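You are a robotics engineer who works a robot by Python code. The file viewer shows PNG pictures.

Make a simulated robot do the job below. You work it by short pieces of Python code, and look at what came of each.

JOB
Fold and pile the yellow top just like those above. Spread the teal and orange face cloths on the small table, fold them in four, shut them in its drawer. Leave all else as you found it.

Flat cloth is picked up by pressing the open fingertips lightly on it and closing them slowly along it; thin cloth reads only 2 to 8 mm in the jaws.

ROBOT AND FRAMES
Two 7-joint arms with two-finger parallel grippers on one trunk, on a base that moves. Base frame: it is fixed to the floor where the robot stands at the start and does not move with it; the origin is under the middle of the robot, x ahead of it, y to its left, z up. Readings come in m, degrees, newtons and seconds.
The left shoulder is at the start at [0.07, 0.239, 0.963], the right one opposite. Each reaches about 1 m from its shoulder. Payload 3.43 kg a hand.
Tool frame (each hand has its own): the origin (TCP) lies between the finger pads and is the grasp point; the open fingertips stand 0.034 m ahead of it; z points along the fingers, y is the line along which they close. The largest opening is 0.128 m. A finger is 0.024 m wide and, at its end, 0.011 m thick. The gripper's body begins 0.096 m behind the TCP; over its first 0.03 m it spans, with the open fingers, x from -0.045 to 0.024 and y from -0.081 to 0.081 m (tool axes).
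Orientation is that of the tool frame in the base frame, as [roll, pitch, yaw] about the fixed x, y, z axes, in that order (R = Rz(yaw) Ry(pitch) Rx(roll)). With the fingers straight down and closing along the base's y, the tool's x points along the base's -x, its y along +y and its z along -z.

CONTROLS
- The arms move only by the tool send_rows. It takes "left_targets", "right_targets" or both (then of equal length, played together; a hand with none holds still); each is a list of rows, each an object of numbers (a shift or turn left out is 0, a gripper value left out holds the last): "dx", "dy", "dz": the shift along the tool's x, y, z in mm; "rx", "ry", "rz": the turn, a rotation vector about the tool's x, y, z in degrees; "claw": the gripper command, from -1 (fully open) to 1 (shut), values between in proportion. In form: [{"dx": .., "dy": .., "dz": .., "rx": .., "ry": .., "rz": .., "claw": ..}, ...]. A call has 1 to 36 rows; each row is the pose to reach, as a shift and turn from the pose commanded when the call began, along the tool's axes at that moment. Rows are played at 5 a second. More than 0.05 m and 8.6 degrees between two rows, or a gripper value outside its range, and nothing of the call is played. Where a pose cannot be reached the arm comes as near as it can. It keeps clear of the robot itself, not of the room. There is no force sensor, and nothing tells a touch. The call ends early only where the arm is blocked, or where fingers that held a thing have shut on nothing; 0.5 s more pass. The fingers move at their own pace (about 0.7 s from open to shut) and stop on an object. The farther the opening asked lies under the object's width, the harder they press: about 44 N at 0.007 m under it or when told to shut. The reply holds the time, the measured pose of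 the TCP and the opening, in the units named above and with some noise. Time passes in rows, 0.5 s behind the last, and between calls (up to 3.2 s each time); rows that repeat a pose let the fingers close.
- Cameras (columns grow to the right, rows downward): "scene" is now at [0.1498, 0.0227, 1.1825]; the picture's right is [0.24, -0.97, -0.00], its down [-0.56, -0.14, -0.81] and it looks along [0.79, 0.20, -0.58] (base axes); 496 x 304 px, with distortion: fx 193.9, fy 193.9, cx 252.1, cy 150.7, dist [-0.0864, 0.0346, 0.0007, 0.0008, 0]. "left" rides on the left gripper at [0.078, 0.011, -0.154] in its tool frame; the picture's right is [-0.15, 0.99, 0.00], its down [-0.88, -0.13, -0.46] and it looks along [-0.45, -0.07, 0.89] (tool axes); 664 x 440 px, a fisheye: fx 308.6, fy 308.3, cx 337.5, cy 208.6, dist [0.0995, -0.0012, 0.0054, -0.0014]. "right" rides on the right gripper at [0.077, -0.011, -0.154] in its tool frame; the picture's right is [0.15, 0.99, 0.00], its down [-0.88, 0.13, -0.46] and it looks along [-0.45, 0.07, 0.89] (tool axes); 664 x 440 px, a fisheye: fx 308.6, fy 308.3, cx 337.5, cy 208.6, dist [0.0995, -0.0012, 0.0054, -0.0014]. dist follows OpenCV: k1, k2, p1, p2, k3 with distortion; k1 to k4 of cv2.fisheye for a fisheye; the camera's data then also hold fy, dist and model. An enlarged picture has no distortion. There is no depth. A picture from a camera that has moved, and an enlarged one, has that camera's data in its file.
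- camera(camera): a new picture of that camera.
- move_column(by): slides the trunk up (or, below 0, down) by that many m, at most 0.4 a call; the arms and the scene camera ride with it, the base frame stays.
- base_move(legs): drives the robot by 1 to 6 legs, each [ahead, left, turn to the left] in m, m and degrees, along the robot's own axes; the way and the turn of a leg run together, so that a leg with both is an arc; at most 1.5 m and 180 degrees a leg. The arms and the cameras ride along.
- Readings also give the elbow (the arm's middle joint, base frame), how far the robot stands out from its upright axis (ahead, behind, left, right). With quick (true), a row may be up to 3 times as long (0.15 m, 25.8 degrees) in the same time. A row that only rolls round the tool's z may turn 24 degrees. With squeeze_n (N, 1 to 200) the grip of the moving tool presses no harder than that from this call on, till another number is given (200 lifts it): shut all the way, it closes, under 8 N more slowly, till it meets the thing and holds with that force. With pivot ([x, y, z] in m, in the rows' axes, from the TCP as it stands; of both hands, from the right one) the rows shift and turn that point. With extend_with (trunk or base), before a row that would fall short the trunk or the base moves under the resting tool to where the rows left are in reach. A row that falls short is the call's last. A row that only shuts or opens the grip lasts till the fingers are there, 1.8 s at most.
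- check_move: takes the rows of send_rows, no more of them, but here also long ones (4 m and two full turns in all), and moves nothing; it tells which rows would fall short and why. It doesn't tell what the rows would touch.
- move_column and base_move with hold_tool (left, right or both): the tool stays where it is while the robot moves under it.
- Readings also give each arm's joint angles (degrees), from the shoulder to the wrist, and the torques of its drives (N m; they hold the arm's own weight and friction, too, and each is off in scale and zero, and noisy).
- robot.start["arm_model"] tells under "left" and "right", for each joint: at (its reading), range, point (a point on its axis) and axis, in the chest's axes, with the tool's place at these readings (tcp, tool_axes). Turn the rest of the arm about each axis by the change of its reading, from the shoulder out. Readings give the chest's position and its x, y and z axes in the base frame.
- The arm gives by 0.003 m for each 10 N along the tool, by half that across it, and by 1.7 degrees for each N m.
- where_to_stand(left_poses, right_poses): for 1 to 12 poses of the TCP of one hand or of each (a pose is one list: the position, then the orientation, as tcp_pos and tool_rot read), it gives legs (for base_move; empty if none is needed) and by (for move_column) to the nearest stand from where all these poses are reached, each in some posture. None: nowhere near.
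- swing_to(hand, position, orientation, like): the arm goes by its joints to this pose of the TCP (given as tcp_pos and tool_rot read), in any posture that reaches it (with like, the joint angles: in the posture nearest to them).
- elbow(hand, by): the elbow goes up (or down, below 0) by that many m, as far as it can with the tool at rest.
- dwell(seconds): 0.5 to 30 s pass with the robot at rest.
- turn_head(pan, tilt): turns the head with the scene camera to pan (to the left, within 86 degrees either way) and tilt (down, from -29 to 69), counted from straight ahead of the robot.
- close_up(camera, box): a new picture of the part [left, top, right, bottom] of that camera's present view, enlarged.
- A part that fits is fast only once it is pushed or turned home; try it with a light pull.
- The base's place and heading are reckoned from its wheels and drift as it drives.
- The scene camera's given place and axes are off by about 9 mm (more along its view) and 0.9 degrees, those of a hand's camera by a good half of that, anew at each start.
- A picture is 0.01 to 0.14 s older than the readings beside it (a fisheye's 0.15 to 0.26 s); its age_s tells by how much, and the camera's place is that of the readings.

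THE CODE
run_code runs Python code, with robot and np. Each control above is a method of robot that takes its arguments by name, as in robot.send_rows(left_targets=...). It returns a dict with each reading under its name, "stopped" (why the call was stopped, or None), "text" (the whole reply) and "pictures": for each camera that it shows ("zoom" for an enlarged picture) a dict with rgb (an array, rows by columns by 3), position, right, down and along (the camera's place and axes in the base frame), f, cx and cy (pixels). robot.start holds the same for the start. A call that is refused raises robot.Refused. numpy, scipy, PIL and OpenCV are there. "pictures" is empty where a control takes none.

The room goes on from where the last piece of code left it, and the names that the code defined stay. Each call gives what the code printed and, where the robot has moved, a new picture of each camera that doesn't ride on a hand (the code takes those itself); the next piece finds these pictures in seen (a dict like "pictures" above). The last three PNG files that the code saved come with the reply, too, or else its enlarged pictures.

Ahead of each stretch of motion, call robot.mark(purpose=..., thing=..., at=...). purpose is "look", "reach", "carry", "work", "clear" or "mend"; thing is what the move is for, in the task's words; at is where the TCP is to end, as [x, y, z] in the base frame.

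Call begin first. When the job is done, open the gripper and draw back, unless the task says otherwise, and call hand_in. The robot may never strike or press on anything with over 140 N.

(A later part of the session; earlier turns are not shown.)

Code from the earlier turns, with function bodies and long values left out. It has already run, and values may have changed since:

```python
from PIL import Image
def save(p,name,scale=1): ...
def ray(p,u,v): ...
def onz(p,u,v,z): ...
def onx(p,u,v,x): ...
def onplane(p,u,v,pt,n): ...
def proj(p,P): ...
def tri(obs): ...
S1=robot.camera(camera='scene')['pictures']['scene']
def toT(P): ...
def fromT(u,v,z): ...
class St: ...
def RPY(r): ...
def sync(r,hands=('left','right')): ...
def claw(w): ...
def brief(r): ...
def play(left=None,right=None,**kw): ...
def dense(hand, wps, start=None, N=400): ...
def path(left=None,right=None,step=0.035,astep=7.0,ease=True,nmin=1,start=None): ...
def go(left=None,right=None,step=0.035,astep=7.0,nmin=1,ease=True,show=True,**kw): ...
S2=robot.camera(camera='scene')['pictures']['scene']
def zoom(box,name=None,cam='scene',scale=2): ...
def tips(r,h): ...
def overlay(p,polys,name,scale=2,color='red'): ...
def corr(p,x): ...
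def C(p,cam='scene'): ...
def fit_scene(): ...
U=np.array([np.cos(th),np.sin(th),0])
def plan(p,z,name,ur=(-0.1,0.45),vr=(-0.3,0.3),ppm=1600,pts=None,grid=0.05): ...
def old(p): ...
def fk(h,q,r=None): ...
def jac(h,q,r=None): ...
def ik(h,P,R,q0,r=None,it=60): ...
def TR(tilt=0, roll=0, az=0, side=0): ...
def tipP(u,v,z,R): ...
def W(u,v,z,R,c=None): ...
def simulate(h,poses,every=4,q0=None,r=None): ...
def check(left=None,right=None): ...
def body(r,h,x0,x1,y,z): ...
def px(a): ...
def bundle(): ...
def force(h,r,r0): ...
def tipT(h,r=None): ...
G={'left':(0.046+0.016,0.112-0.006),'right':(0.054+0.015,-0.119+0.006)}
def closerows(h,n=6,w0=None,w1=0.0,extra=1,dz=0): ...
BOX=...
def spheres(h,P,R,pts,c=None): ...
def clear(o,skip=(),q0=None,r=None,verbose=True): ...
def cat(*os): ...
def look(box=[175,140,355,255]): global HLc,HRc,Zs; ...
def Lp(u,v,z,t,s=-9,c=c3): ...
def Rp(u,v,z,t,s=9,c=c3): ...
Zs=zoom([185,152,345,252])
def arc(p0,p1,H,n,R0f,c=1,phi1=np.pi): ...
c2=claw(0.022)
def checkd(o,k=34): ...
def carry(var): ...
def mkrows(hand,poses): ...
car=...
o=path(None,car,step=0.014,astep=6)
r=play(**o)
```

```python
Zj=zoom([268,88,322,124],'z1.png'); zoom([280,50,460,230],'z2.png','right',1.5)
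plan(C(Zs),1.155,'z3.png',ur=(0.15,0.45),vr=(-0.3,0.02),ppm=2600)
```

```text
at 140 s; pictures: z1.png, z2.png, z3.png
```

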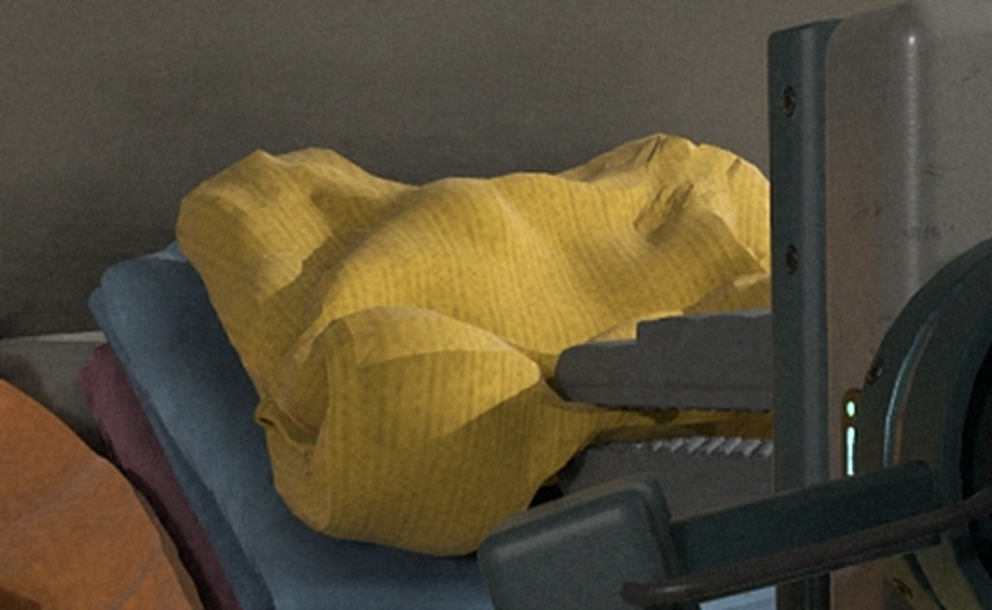

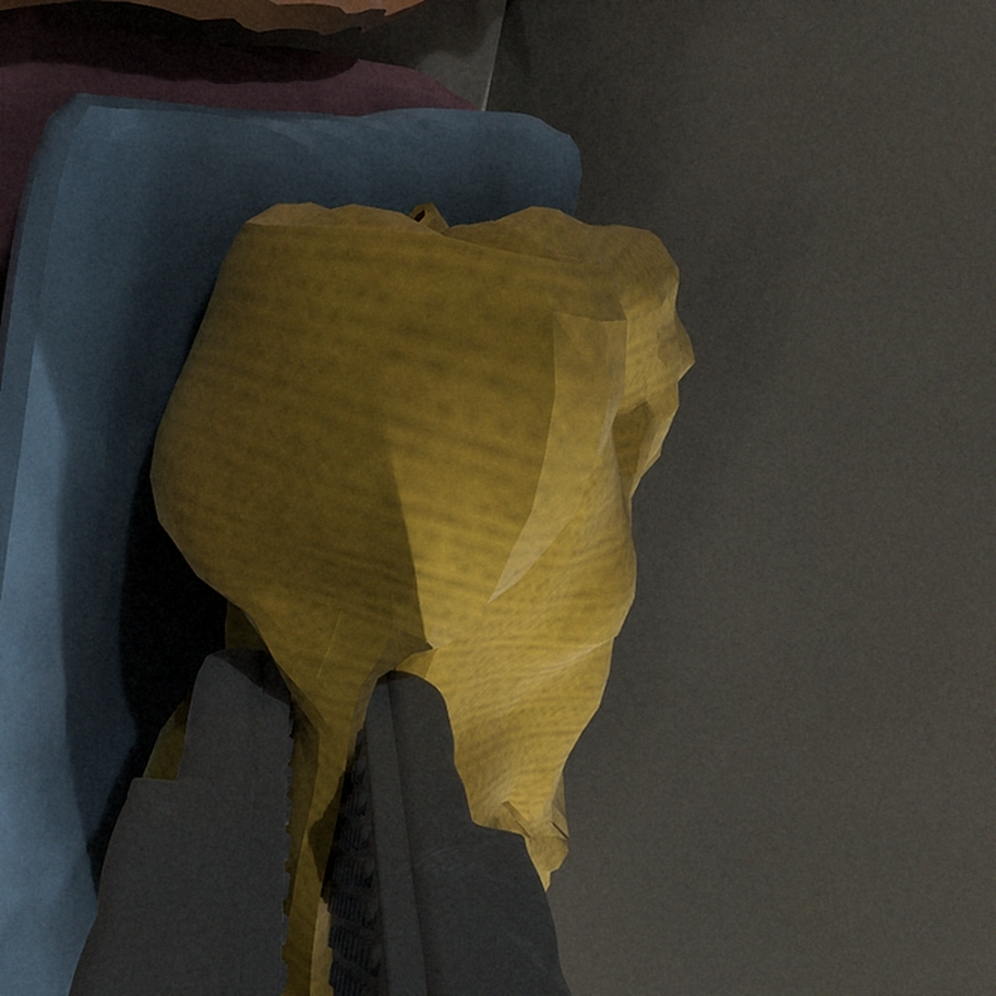

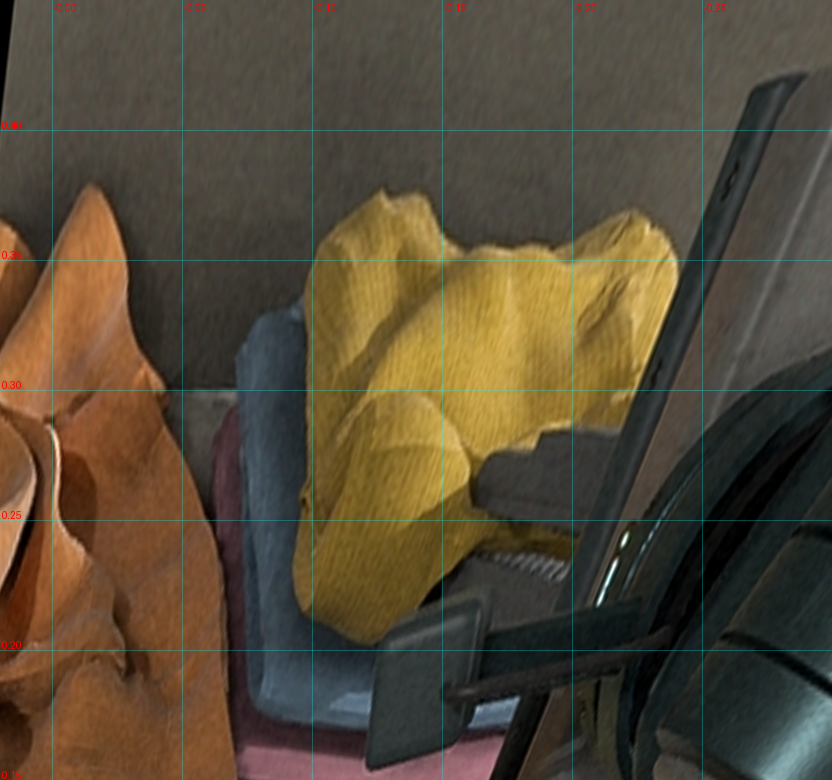

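```python
a=path(None,[W(0.236,-0.16,1.152,TR(56,90),1)],step=0.008,ease=False)
c25=claw(0.03)
b={'right':[W(0.239,-0.16,1.156,TR(55,90),claw(0.018)),W(0.242,-0.16,1.161,TR(54,90),c25)]}
c=path(None,[W(0.21,-0.16,1.165,TR(48,90),c25),W(0.17,-0.16,1.185,TR(42,88),c25),W(0.15,-0.17,1.25,TR(30,80),c25)],step=0.016,start={'right':b['right'][-1]})
o=cat(a,b,c); clear(o); checkd(o)
r=play(**cat(a,b))
robot.mark(purpose='clear',thing='the folded yellow top',at=list(map(float,c['right'][-1][0])))
r=play(**c); brief(r)
look([258,88,340,142])
```

```text
right joint margins [83. 71. 85. 13. 89.  7. 14.] end [  87.   48.  -55.  121.   75. -108.  144.]
{('right', 'shelf'): (0.057, 'finger', 3)}
every row is in reach
t 144.2 stopped None
 left T[0.0744 0.2048 0.9698] rot[151.8   8.   91.1] w 0.0224 elbowT [-0.0197  0.5358  1.344 ] q[  97.6   31.1 -125.4  129.6   40.4  -61.6   24. ]
 right T[ 0.1332 -0.1698  1.2791] rot[150.4   4.9 104. ] w 0.0297 elbowT [-0.0981 -0.4553  1.341 ] q[  92.5   50.6  -62.6  121.2   77.7 -103.4  145.5]
at 144 s; pictures: scene, z3.png, z1.png, z2.png
```

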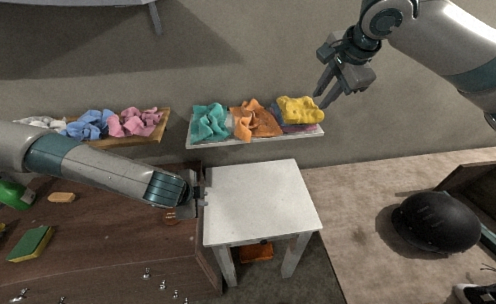

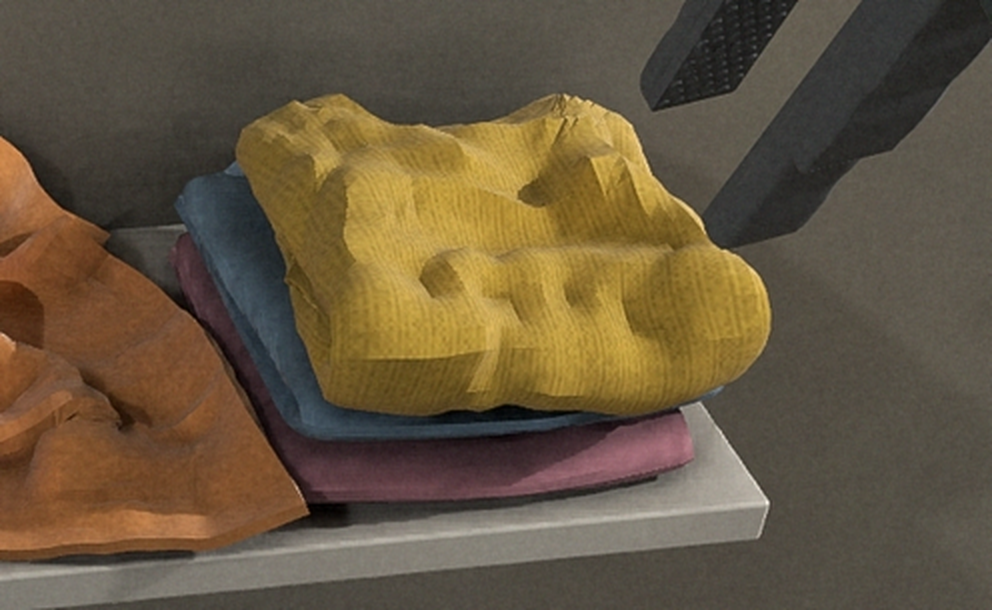

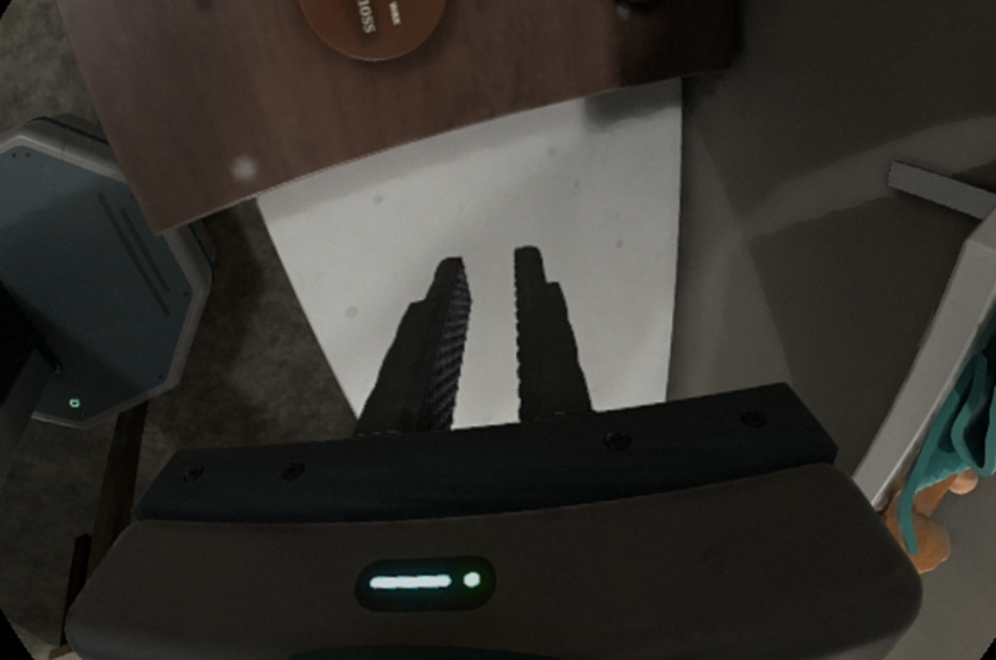

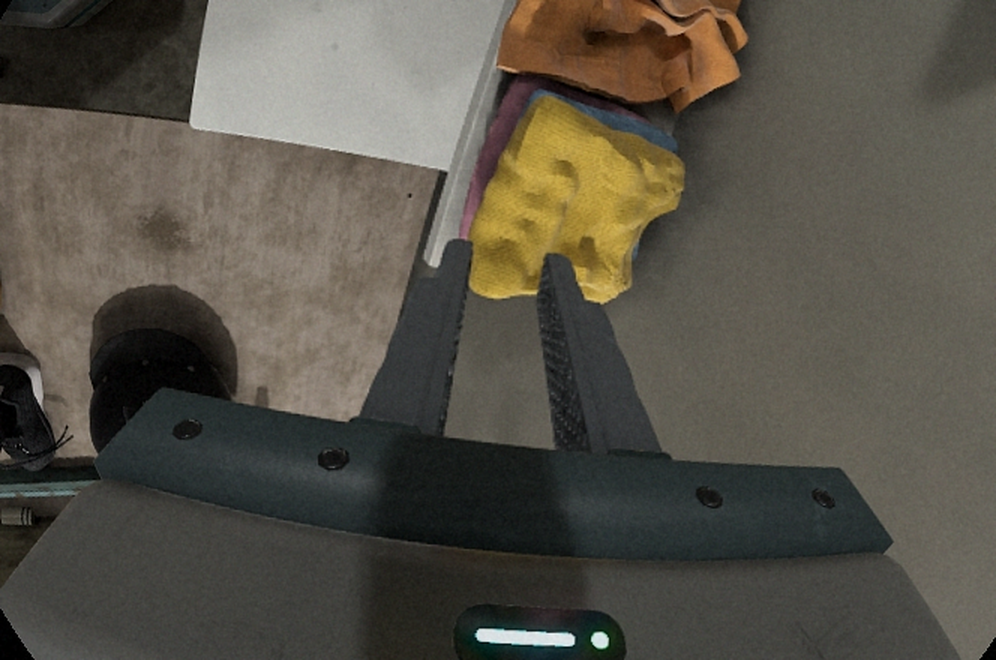

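```python
Zk=zoom([295,45,475,215],'z1.png','right',1.5)
plan(C(HRc,'right'),1.155,'z2.png',ur=(0.15,0.45),vr=(-0.3,0.02),ppm=2600)
plan(C(Zs),1.155,'z3.png',ur=(0.15,0.45),vr=(-0.3,0.02),ppm=2600)
```

```text
at 144 s; pictures: z1.png, z2.png, z3.png
```

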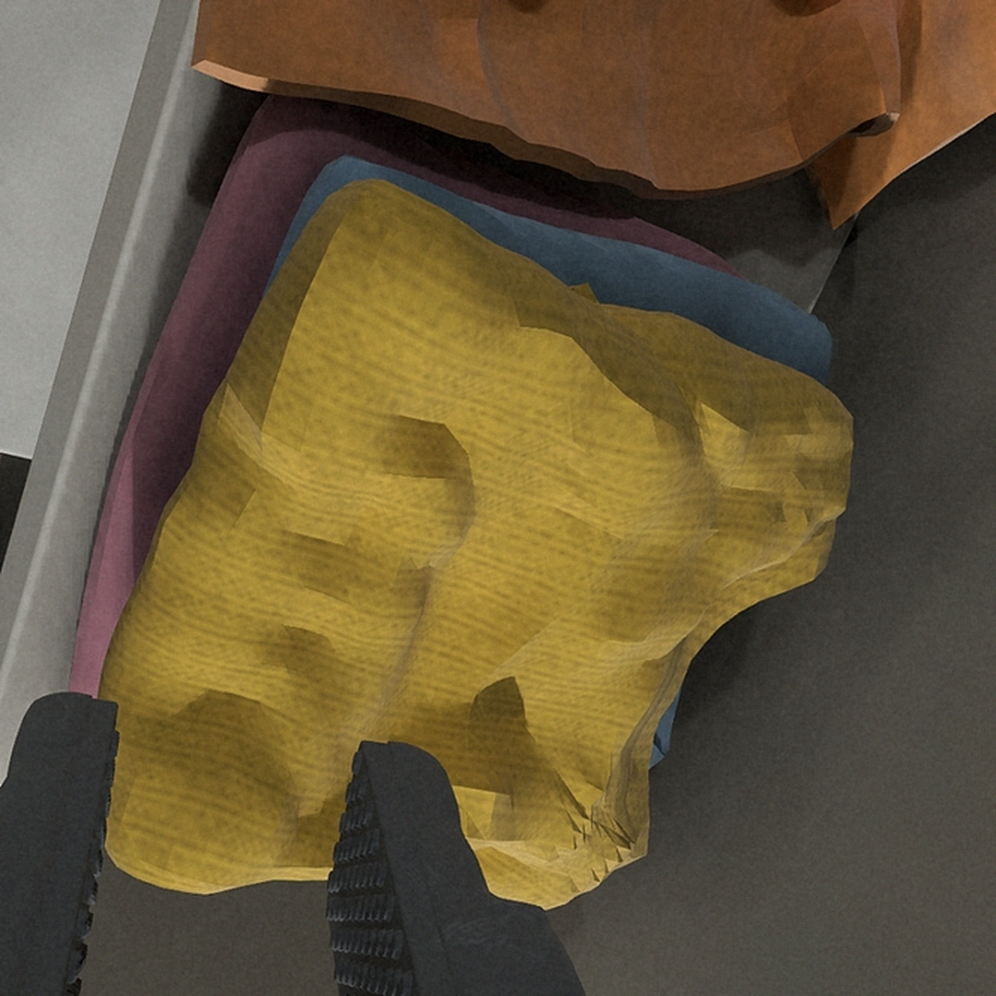

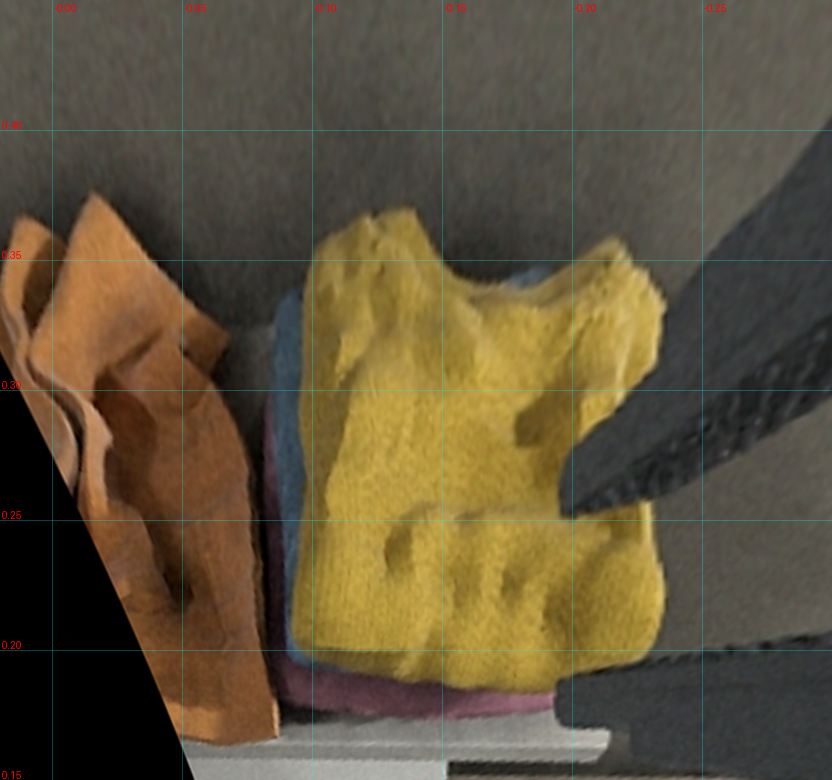

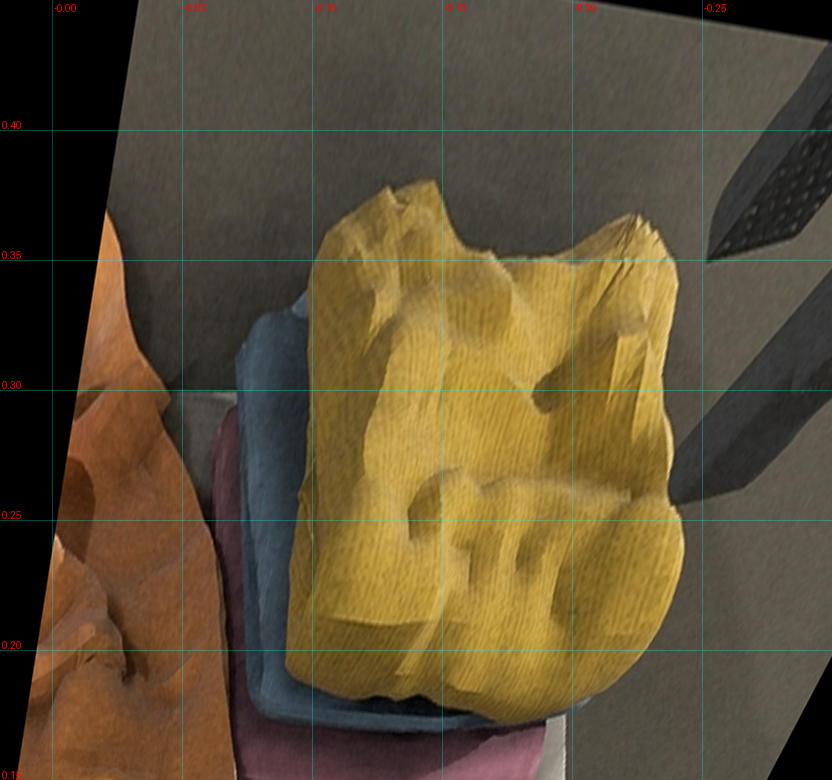

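```python
c50=claw(0.052)
Rl=TR(13,90,side=-11);Rr=TR(13,-90,side=11)
Lw=[W(0.06,0.17,1.04,TR(24,90,side=-9),c2),W(0.07,0.10,1.16,TR(20,90,side=-10),c50),W(0.15,-0.02,1.225,TR(16,90,side=-13),c50),W(0.212,-0.113,1.195,Rl,c50)]
Rw=[W(0.15,-0.19,1.25,TR(24,35,side=3),c25),W(0.16,-0.21,1.245,TR(20,-15,side=7),c50),W(0.185,-0.22,1.23,TR(16,-65,side=11),c50),W(0.21,-0.213,1.195,Rr,c50)]
o=path(Lw,Rw,step=0.035,astep=7.8); print(len(o['left'])); clear(o); checkd(o)
```

```text
24
left joint margins [ 48.  14.  22.  10.  56.  43. 148.] end [ 111.   -9. -103.   62.  108.  -72.  -22.]
right joint margins [76. 74. 82. 24. 73. 12. 32.] end [ 88.  51. -65.  94.  90. -97. -48.]
{('left', 'high'): (0.042, 'fore', 21), ('arms',): (0.05, 'body', 'body', 23)}
every row is in reach
at 144 s; pictures: scene
```

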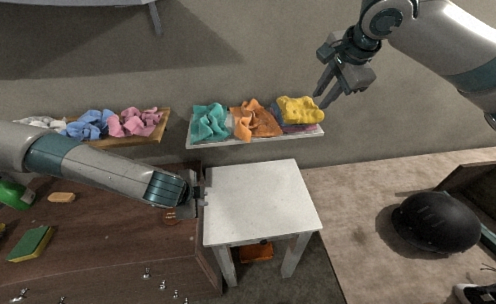

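```python
Zl=zoom([60,0,200,60],'z1.png')
im=Image.fromarray(S1['rgb']).crop((270,10,320,40)).resize((1000,600),Image.LANCZOS); im.save('z2.png')
print(toT(onplane(old(S1),712/2.5,68/2.5,fromT(0.395,0,0),U)),toT(onplane(C(S2),395/2.5,5/2.5,fromT(0.395,0,0),U)))
```

```text
[0.395  0.2705 1.4735] [0.395  0.2554 1.4748]
at 144 s; pictures: z1.png, z2.png
```

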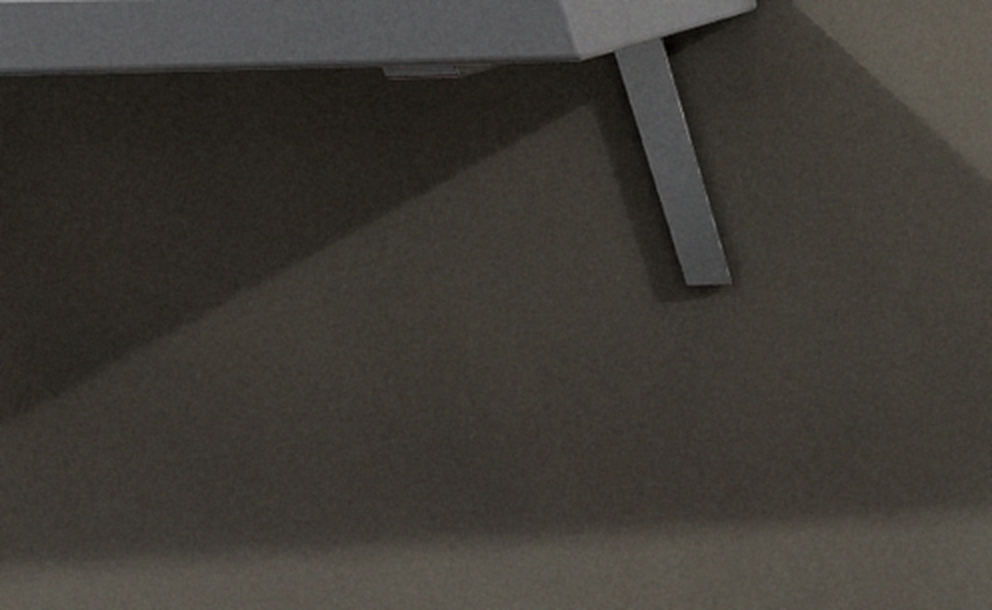

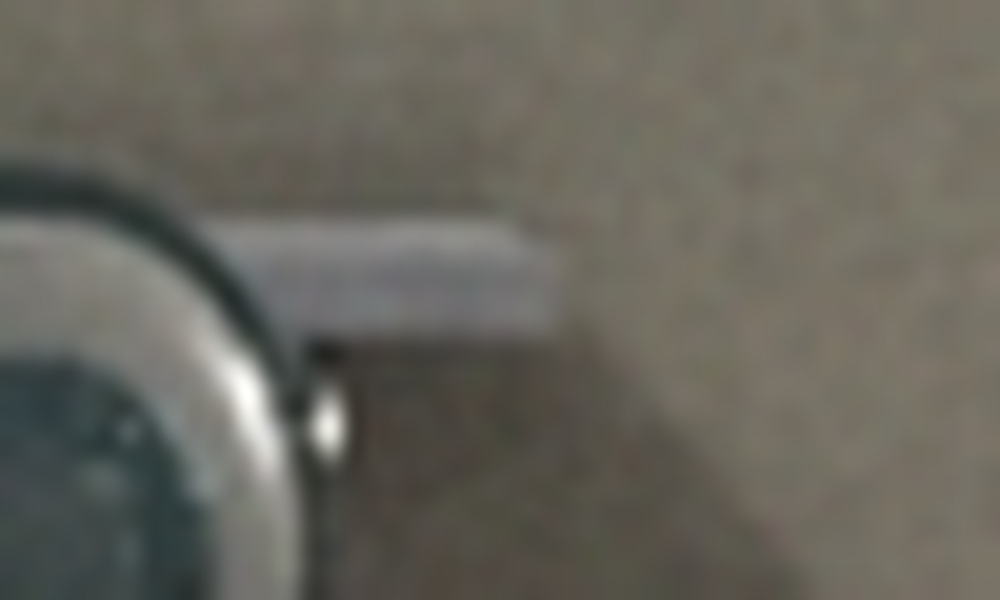

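```python
bk=toT(onplane(C(Zl),756/2,8/2,fromT(0.395,0,0),U)); fr=toT(onz(C(Zl),581/2,59/2,bk[2])); print(bk,fr)
BOX['high']=((fr[0]-0.015,min(bk[1],fr[1])-0.01,bk[2]-0.01),(0.4,1.1,bk[2]+0.05)); BOX['highbr']=((0.37,0.25,1.35),(0.4,0.31,1.48))
clear(o)
robot.mark(purpose='mend',thing='the yellow top, lying lumpy on the pile',at=list(map(float,tipP(0.21,-0.213,1.142,Rr))))
r=play(**o); brief(r); r0=r
look([258,88,340,142])
plan(C(HRc,'right'),1.15,'z2.png',ur=(0.12,0.42),vr=(-0.3,0.02),ppm=2600);plan(C(HLc,'left'),1.15,'z1.png',ur=(0.12,0.42),vr=(-0.3,0.02),ppm=2600)
```

```text
[0.395  0.2238 1.485 ] [0.1496 0.2234 1.485 ]
left joint margins [ 48.  14.  22.  10.  56.  43. 148.] end [ 111.   -9. -103.   62.  108.  -72.  -22.]
right joint margins [76. 74. 82. 24. 73. 12. 32.] end [ 88.  51. -65.  94.  90. -97. -48.]
{('left', 'high'): (0.04, 'fore', 20), ('arms',): (0.05, 'body', 'body', 23)}
t 150.3 stopped None
 left T[ 0.2041 -0.1073  1.2281] rot[166.8  10.8  92.9] w 0.0515 elbowT [-0.0043  0.244   1.461 ] q[ 111.5   -8.2 -101.5   63.8  107.1  -71.8  -21. ]
 right T[ 0.2023 -0.22    1.2273] rot[-166.9   10.6  -82.2] w 0.0518 elbowT [-0.0971 -0.4544  1.318 ] q[ 88.4  50.6 -64.5  95.   89.6 -97.3 -46.7]
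at 150 s; pictures: scene, z3.png, z2.png, z1.png
```

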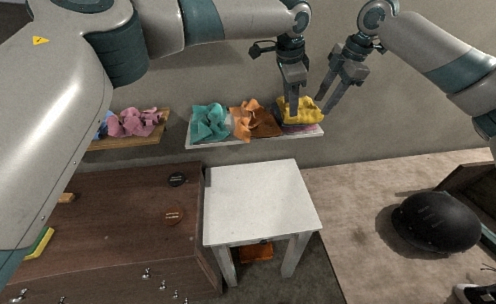

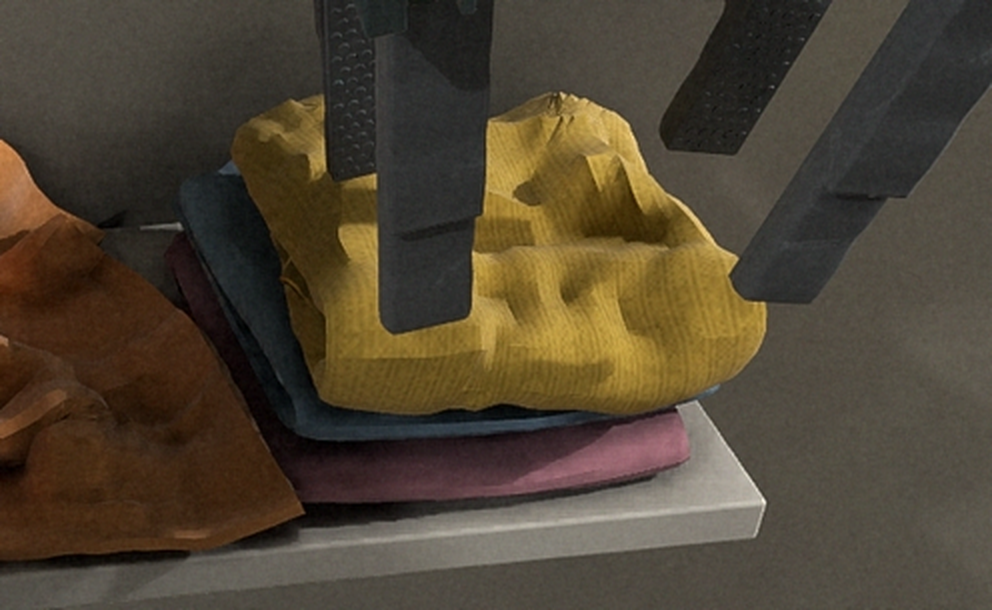

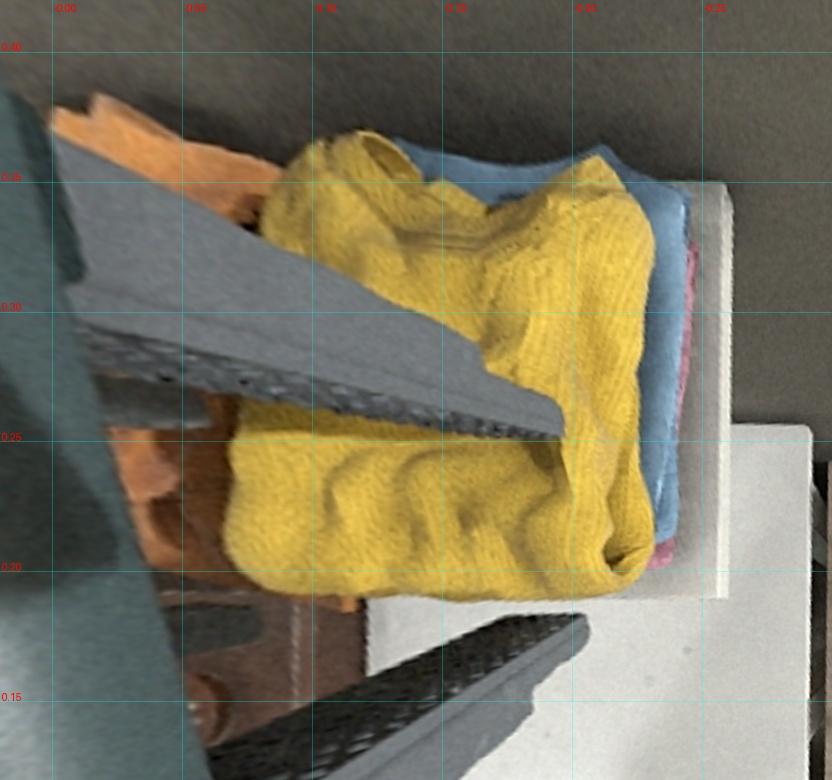

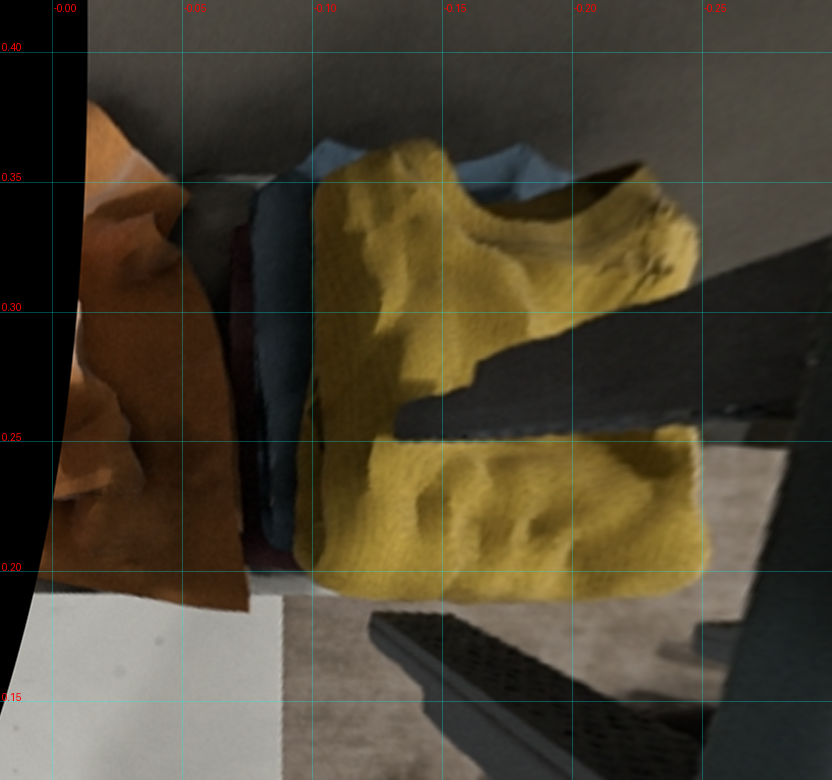

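```python
a=path([W(0.208,-0.111,1.165,Rl,c50),W(0.208,-0.111,1.146,Rl,c50)],[W(0.208,-0.211,1.165,Rr,c50),W(0.208,-0.211,1.146,Rr,c50)],step=0.014)
n=7
b={'left':[W(0.208+0.02*(i+1)/n,-0.111,1.146-0.0045*(i+1)/n,Rl,claw(0.052*(1-(i+1)/n))) for i in range(n)],
   'right':[W(0.208+0.02*(i+1)/n,-0.211,1.146-0.0045*(i+1)/n,Rr,claw(0.052*(1-(i+1)/n))) for i in range(n)]}
for h in b: b[h].append(b[h][-1])
r=play(**a)
for h in G: print(h,tipT(h),force(h,r,r0))
r=play(**b); brief(r)
for h in G: print(h,tipT(h),force(h,r,r0))
look([258,88,340,142]); zoom([200,80,500,280],'z1.png','left',1.3); zoom([190,80,490,280],'z2.png','right',1.3)
```

```text
left [ 0.2075 -0.1114  1.1467] [-0.0539  1.806   0.7364]
right [ 0.2083 -0.2121  1.1461] [1.0081 0.0164 0.0542]
t 154.2 stopped None
 left T[ 0.2195 -0.1044  1.1746] rot[166.6  10.6  92.8] w 0.0078 elbowT [0.0057 0.243  1.43  ] q[ 107.2   -8.5 -104.1   63.3  104.2  -68.2  -21.4]
 right T[ 0.2205 -0.2179  1.1738] rot[-166.9   10.8  -82.1] w 0.0076 elbowT [-0.0937 -0.4507  1.292 ] q[ 83.4  49.9 -65.5  93.5  86.1 -92.6 -48.8]
left [ 0.2271 -0.1108  1.1421] [-1.15    2.1671  1.6309]
right [ 0.228  -0.2113  1.1413] [ 0.2988 -0.1536  0.1857]
at 155 s; pictures: scene, z3.png, z1.png, z2.png
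```

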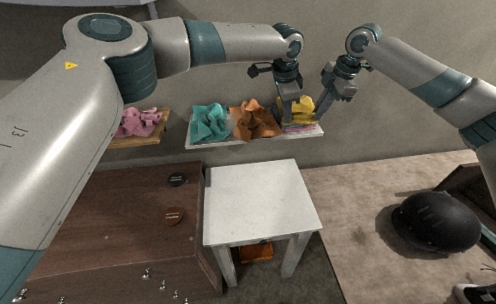

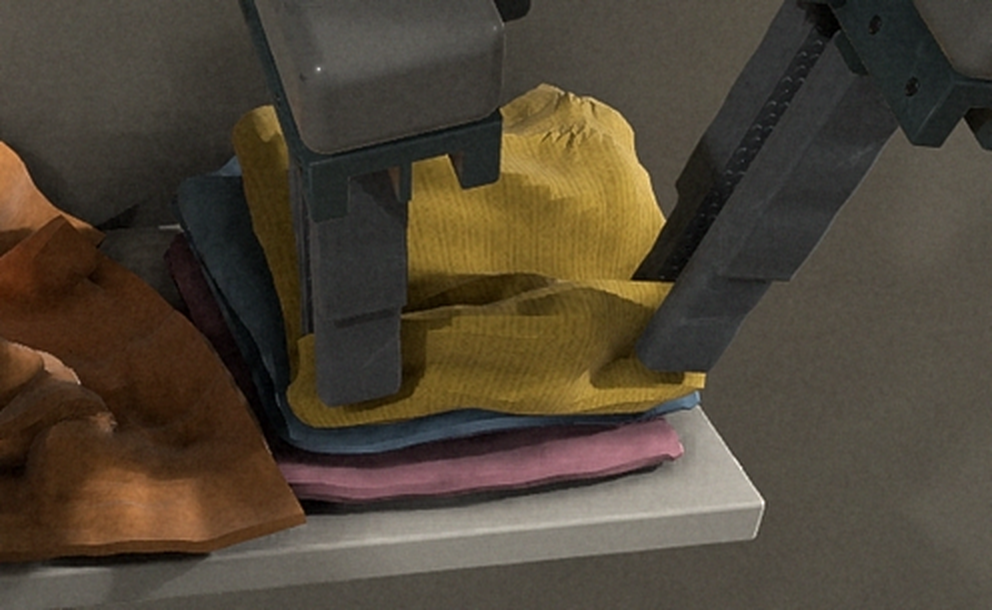

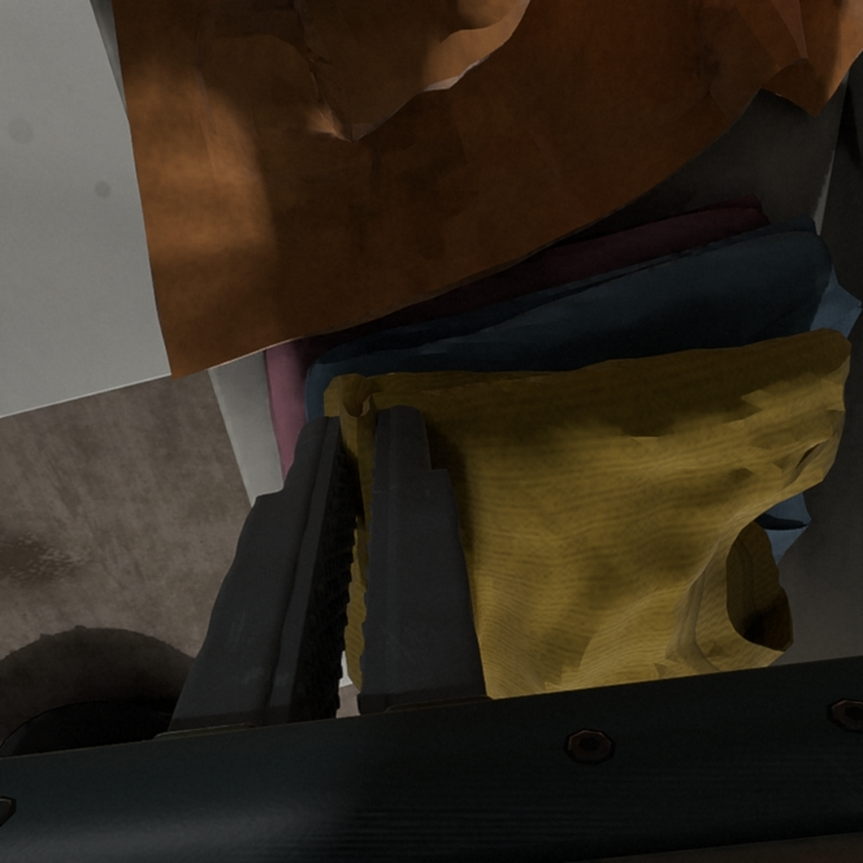

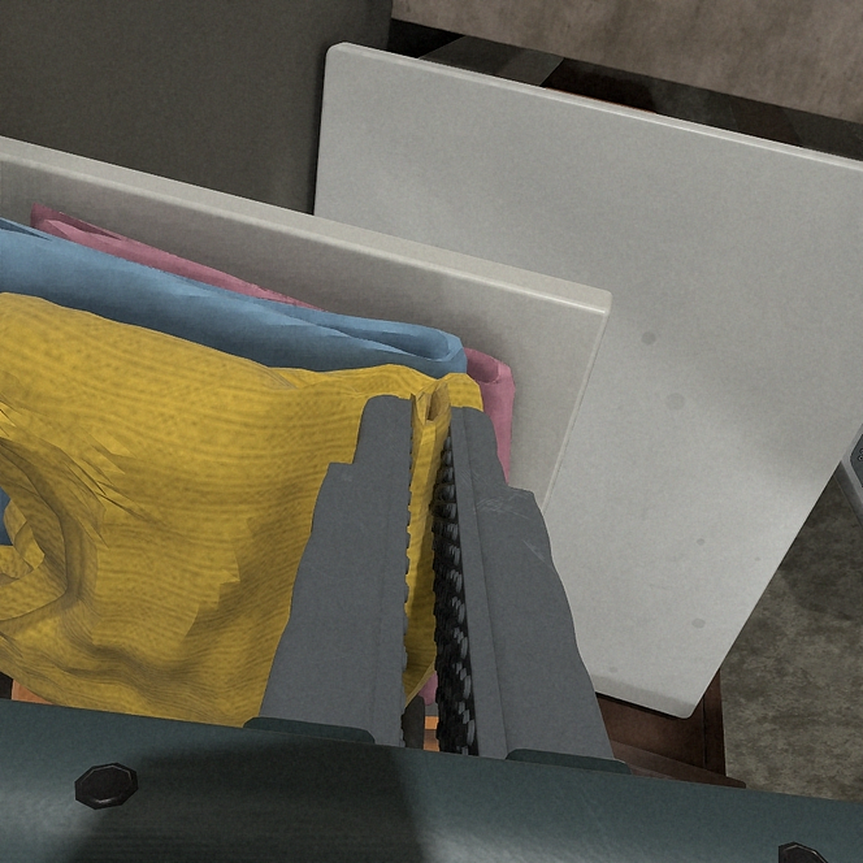

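```python
r=go([W(0.238,-0.110,1.185,TR(20,90,side=-11),1)],[W(0.238,-0.212,1.185,TR(20,-90,side=11),1)],step=0.014)
look([258,78,350,138]); zoom([200,80,500,280],'z1.png','left',1.3); zoom([190,80,490,280],'z2.png','right',1.3)
```

```text
t 156.5 stopped None
 left T[ 0.2264 -0.104   1.2169] rot[159.8  10.4  91.5] w 0.0078 elbowT [-0.0038  0.249   1.463 ] q[ 112.    -7.7 -105.    66.7  101.6  -66.   -18.4]
 right T[ 0.2265 -0.2195  1.2163] rot[-159.7   10.3  -80.8] w 0.0073 elbowT [-0.1015 -0.4591  1.309 ] q[ 86.4  51.5 -64.8  96.7  84.1 -90.5 -48. ]
at 157 s; pictures: scene, z3.png, z1.png, z2.png
```

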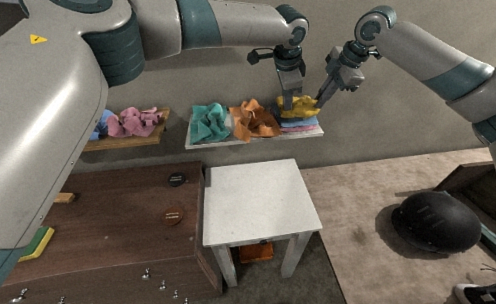

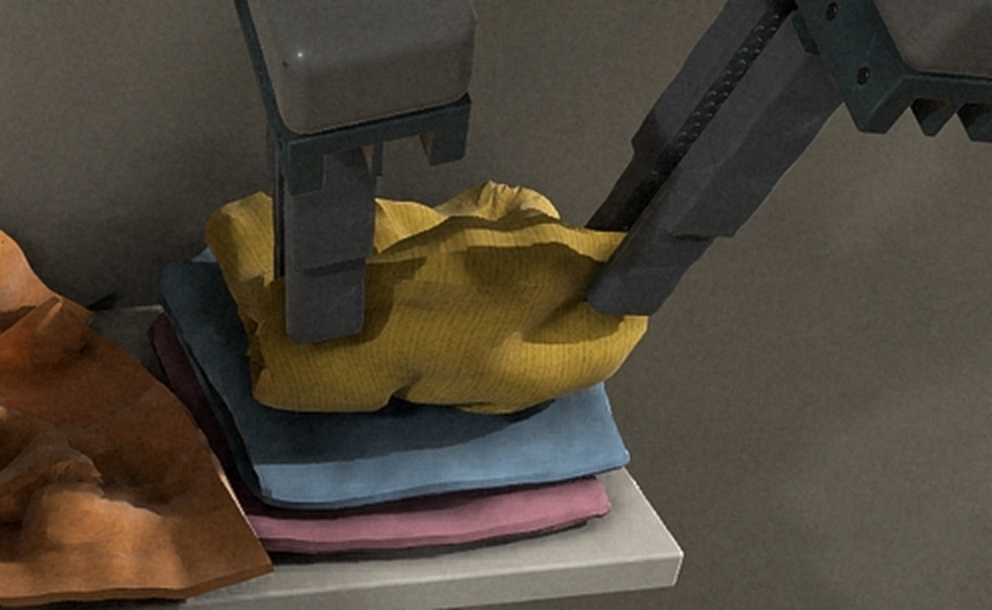

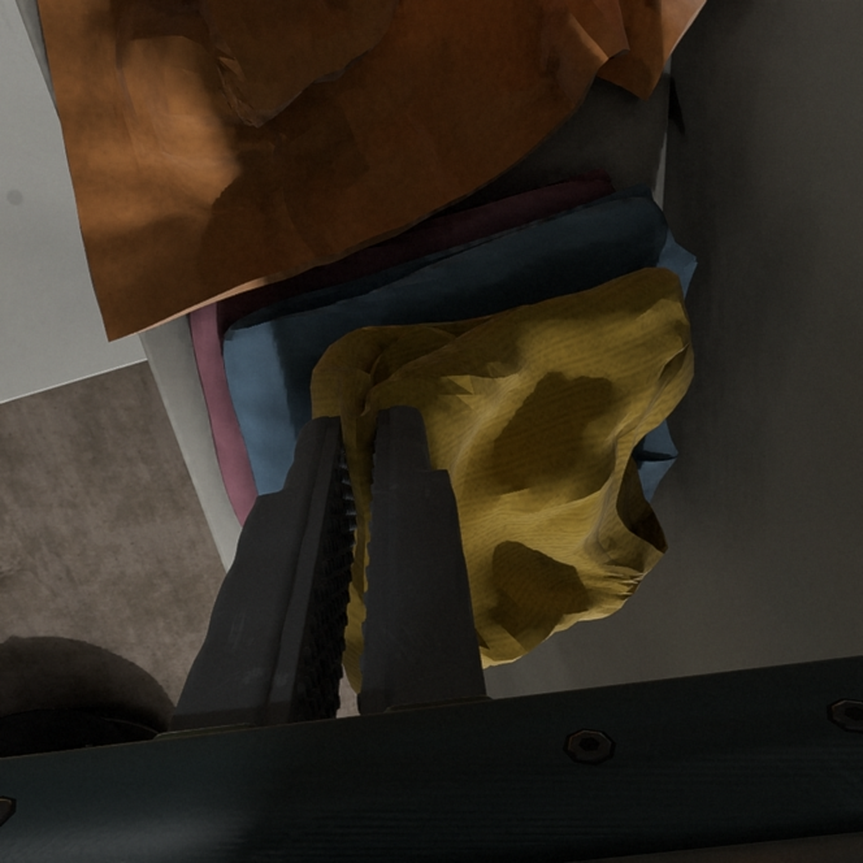

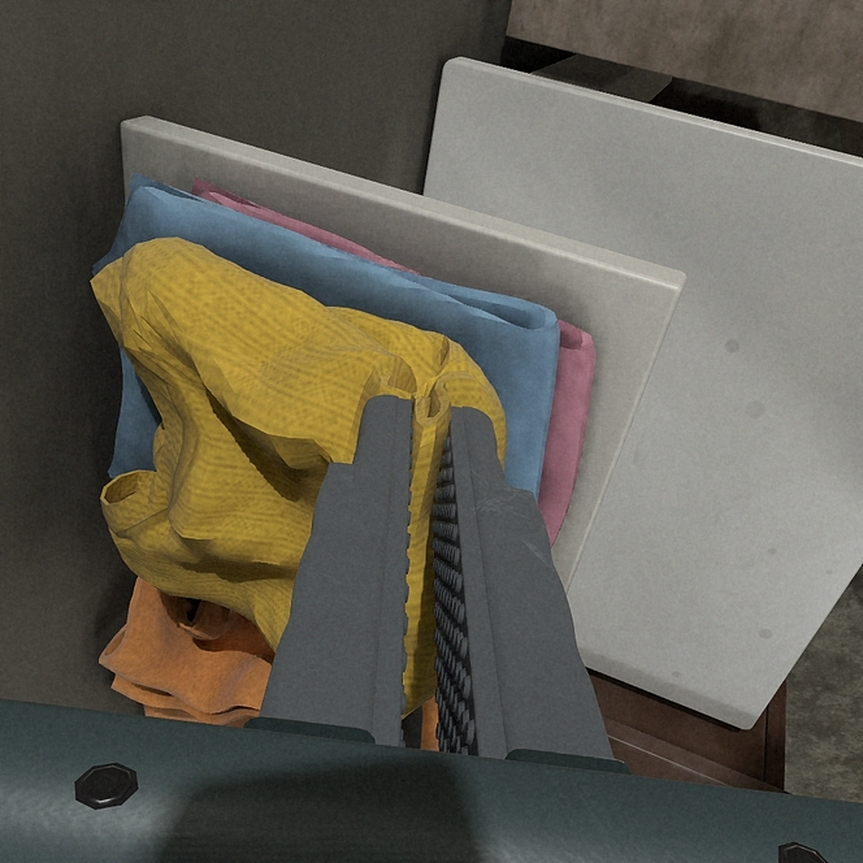

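```python
Lw=[W(0.275,-0.108,1.26,TR(35,90,side=-11),1),W(0.325,-0.106,1.325,TR(50,90,side=-11),1)]
Rw=[W(0.275,-0.214,1.26,TR(35,-90,side=11),1),W(0.325,-0.216,1.325,TR(50,-90,side=11),1)]
o=path(Lw,Rw,step=0.022,astep=6); clear(o); checkd(o)
r=play(**o); brief(r)
look([240,35,380,140]); zoom([130,0,560,300],'z1.png','left',1.3); zoom([110,0,540,300],'z2.png','right',1.3)
```

```text
left joint margins [ 48.  15.  36.  65.  64.  50. 154.] end [ 122.   -8. -111.   69.   81.  -56.   -9.]
right joint margins [ 80.  74.  83.  45.  81.  25. 121.] end [ 90.  51. -60.  97.  68. -75. -51.]
{('left', 'high'): (0.054, 'fore', 0), ('arms',): (0.053, 'body', 'body', 0)}
every row is in reach
t 159.7 stopped None
 left T[ 0.2989 -0.1002  1.3469] rot[129.7   6.9  86.8] w 0.0076 elbowT [-0.0371  0.2481  1.534 ] q[ 122.7   -7.9 -111.1   69.5   81.2  -55.7   -8.5]
 right T[ 0.2995 -0.2232  1.3463] rot[-129.7    7.1  -76. ] w 0.0073 elbowT [-0.1037 -0.4608  1.332 ] q[ 89.8  51.7 -60.1  98.1  68.  -75.4 -51. ]
at 161 s; pictures: scene, z3.png, z1.png, z2.png
```

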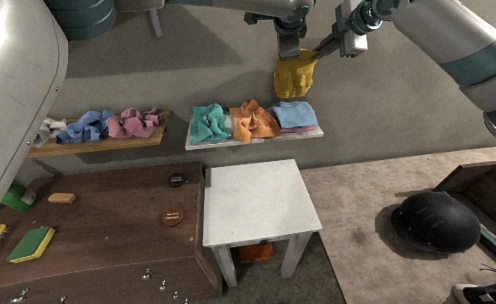

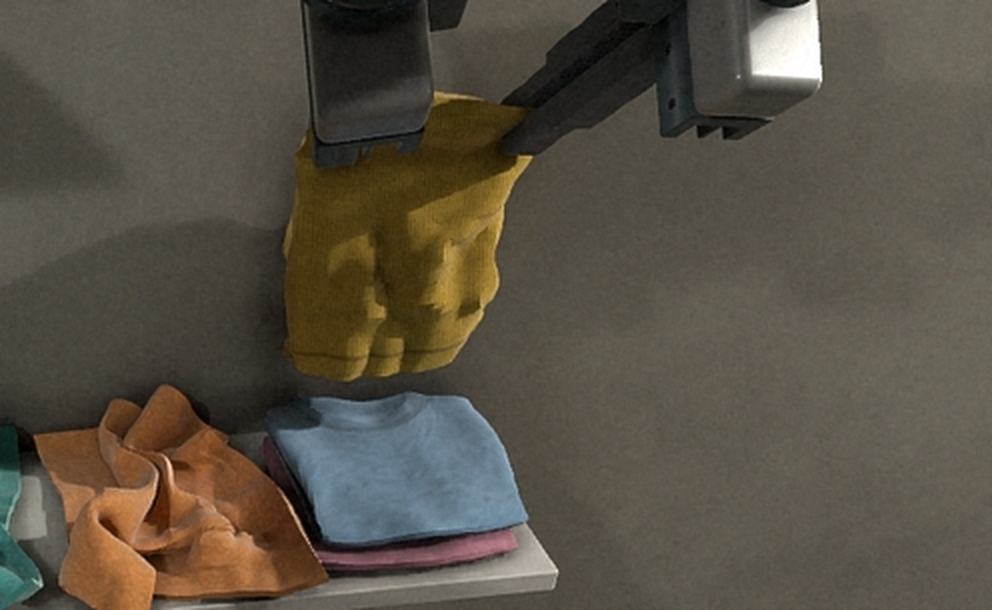

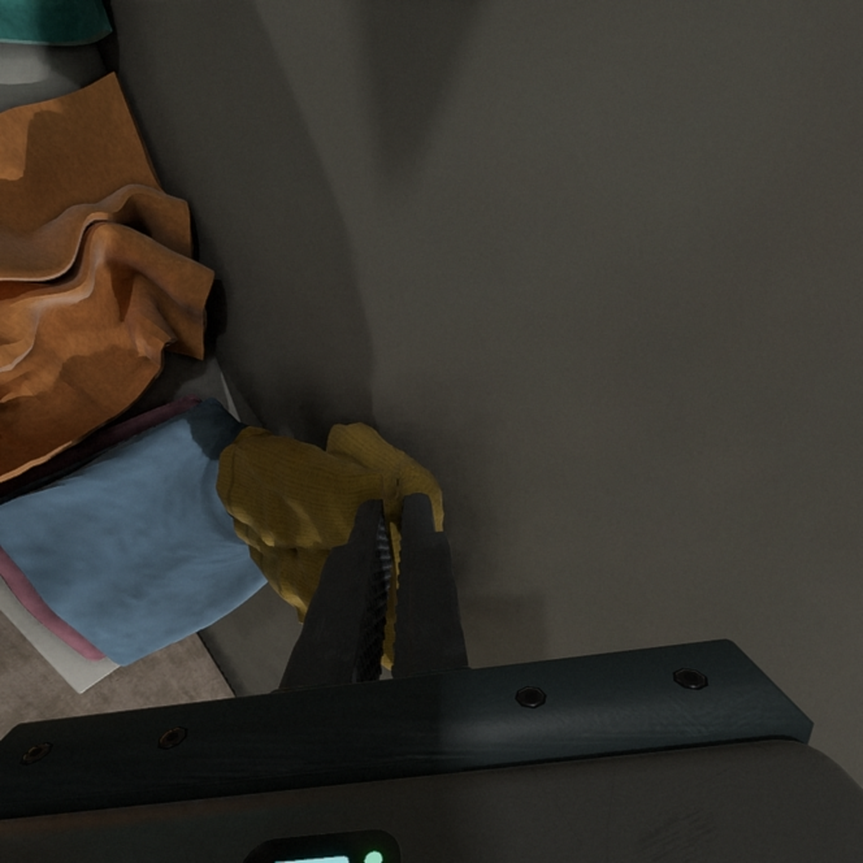

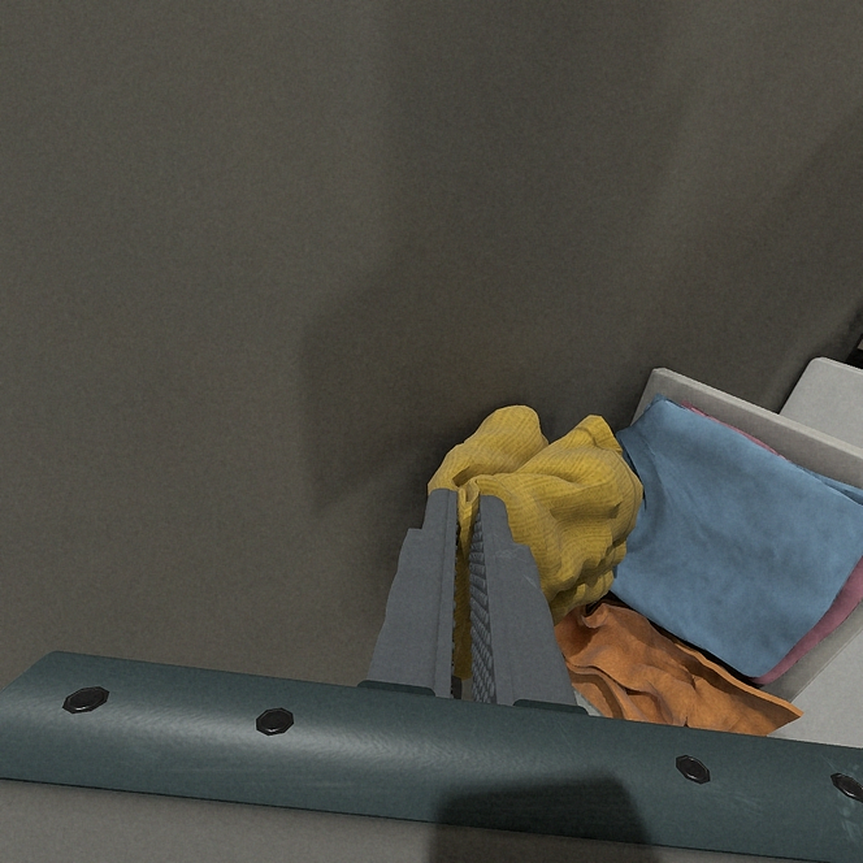

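```python
Zm=zoom([262,42,328,104],'z1.png')
ZL=zoom([230,170,400,330],'z2.png','left',1.3); ZR=zoom([300,170,460,330],'z3.png','right',1.3)
for u0 in (0.32,0.34): print(u0,[toT(onplane(C(Zs),a/2,b/2,fromT(u0,0,0),U)).round(3) for a,b in [(287,352),(300,375),(350,381),(452,362),(497,280),(530,160),(298,155)]])
```

```text
0.32 [array([ 0.32 , -0.087,  1.2  ]), array([ 0.32 , -0.097,  1.183]), array([ 0.32 , -0.132,  1.176]), array([ 0.32 , -0.201,  1.184]), array([ 0.32 , -0.221,  1.238]), array([ 0.32 , -0.226,  1.31 ]), array([ 0.32 , -0.085,  1.32 ])]
0.34 [array([ 0.34 , -0.092,  1.19 ]), array([ 0.34 , -0.103,  1.173]), array([ 0.34 , -0.139,  1.165]), array([ 0.34 , -0.21 ,  1.173]), array([ 0.34 , -0.23 ,  1.229]), array([ 0.34 , -0.236,  1.303]), array([ 0.34 , -0.09 ,  1.314])]
at 161 s; pictures: z1.png, z2.png, z3.png
```

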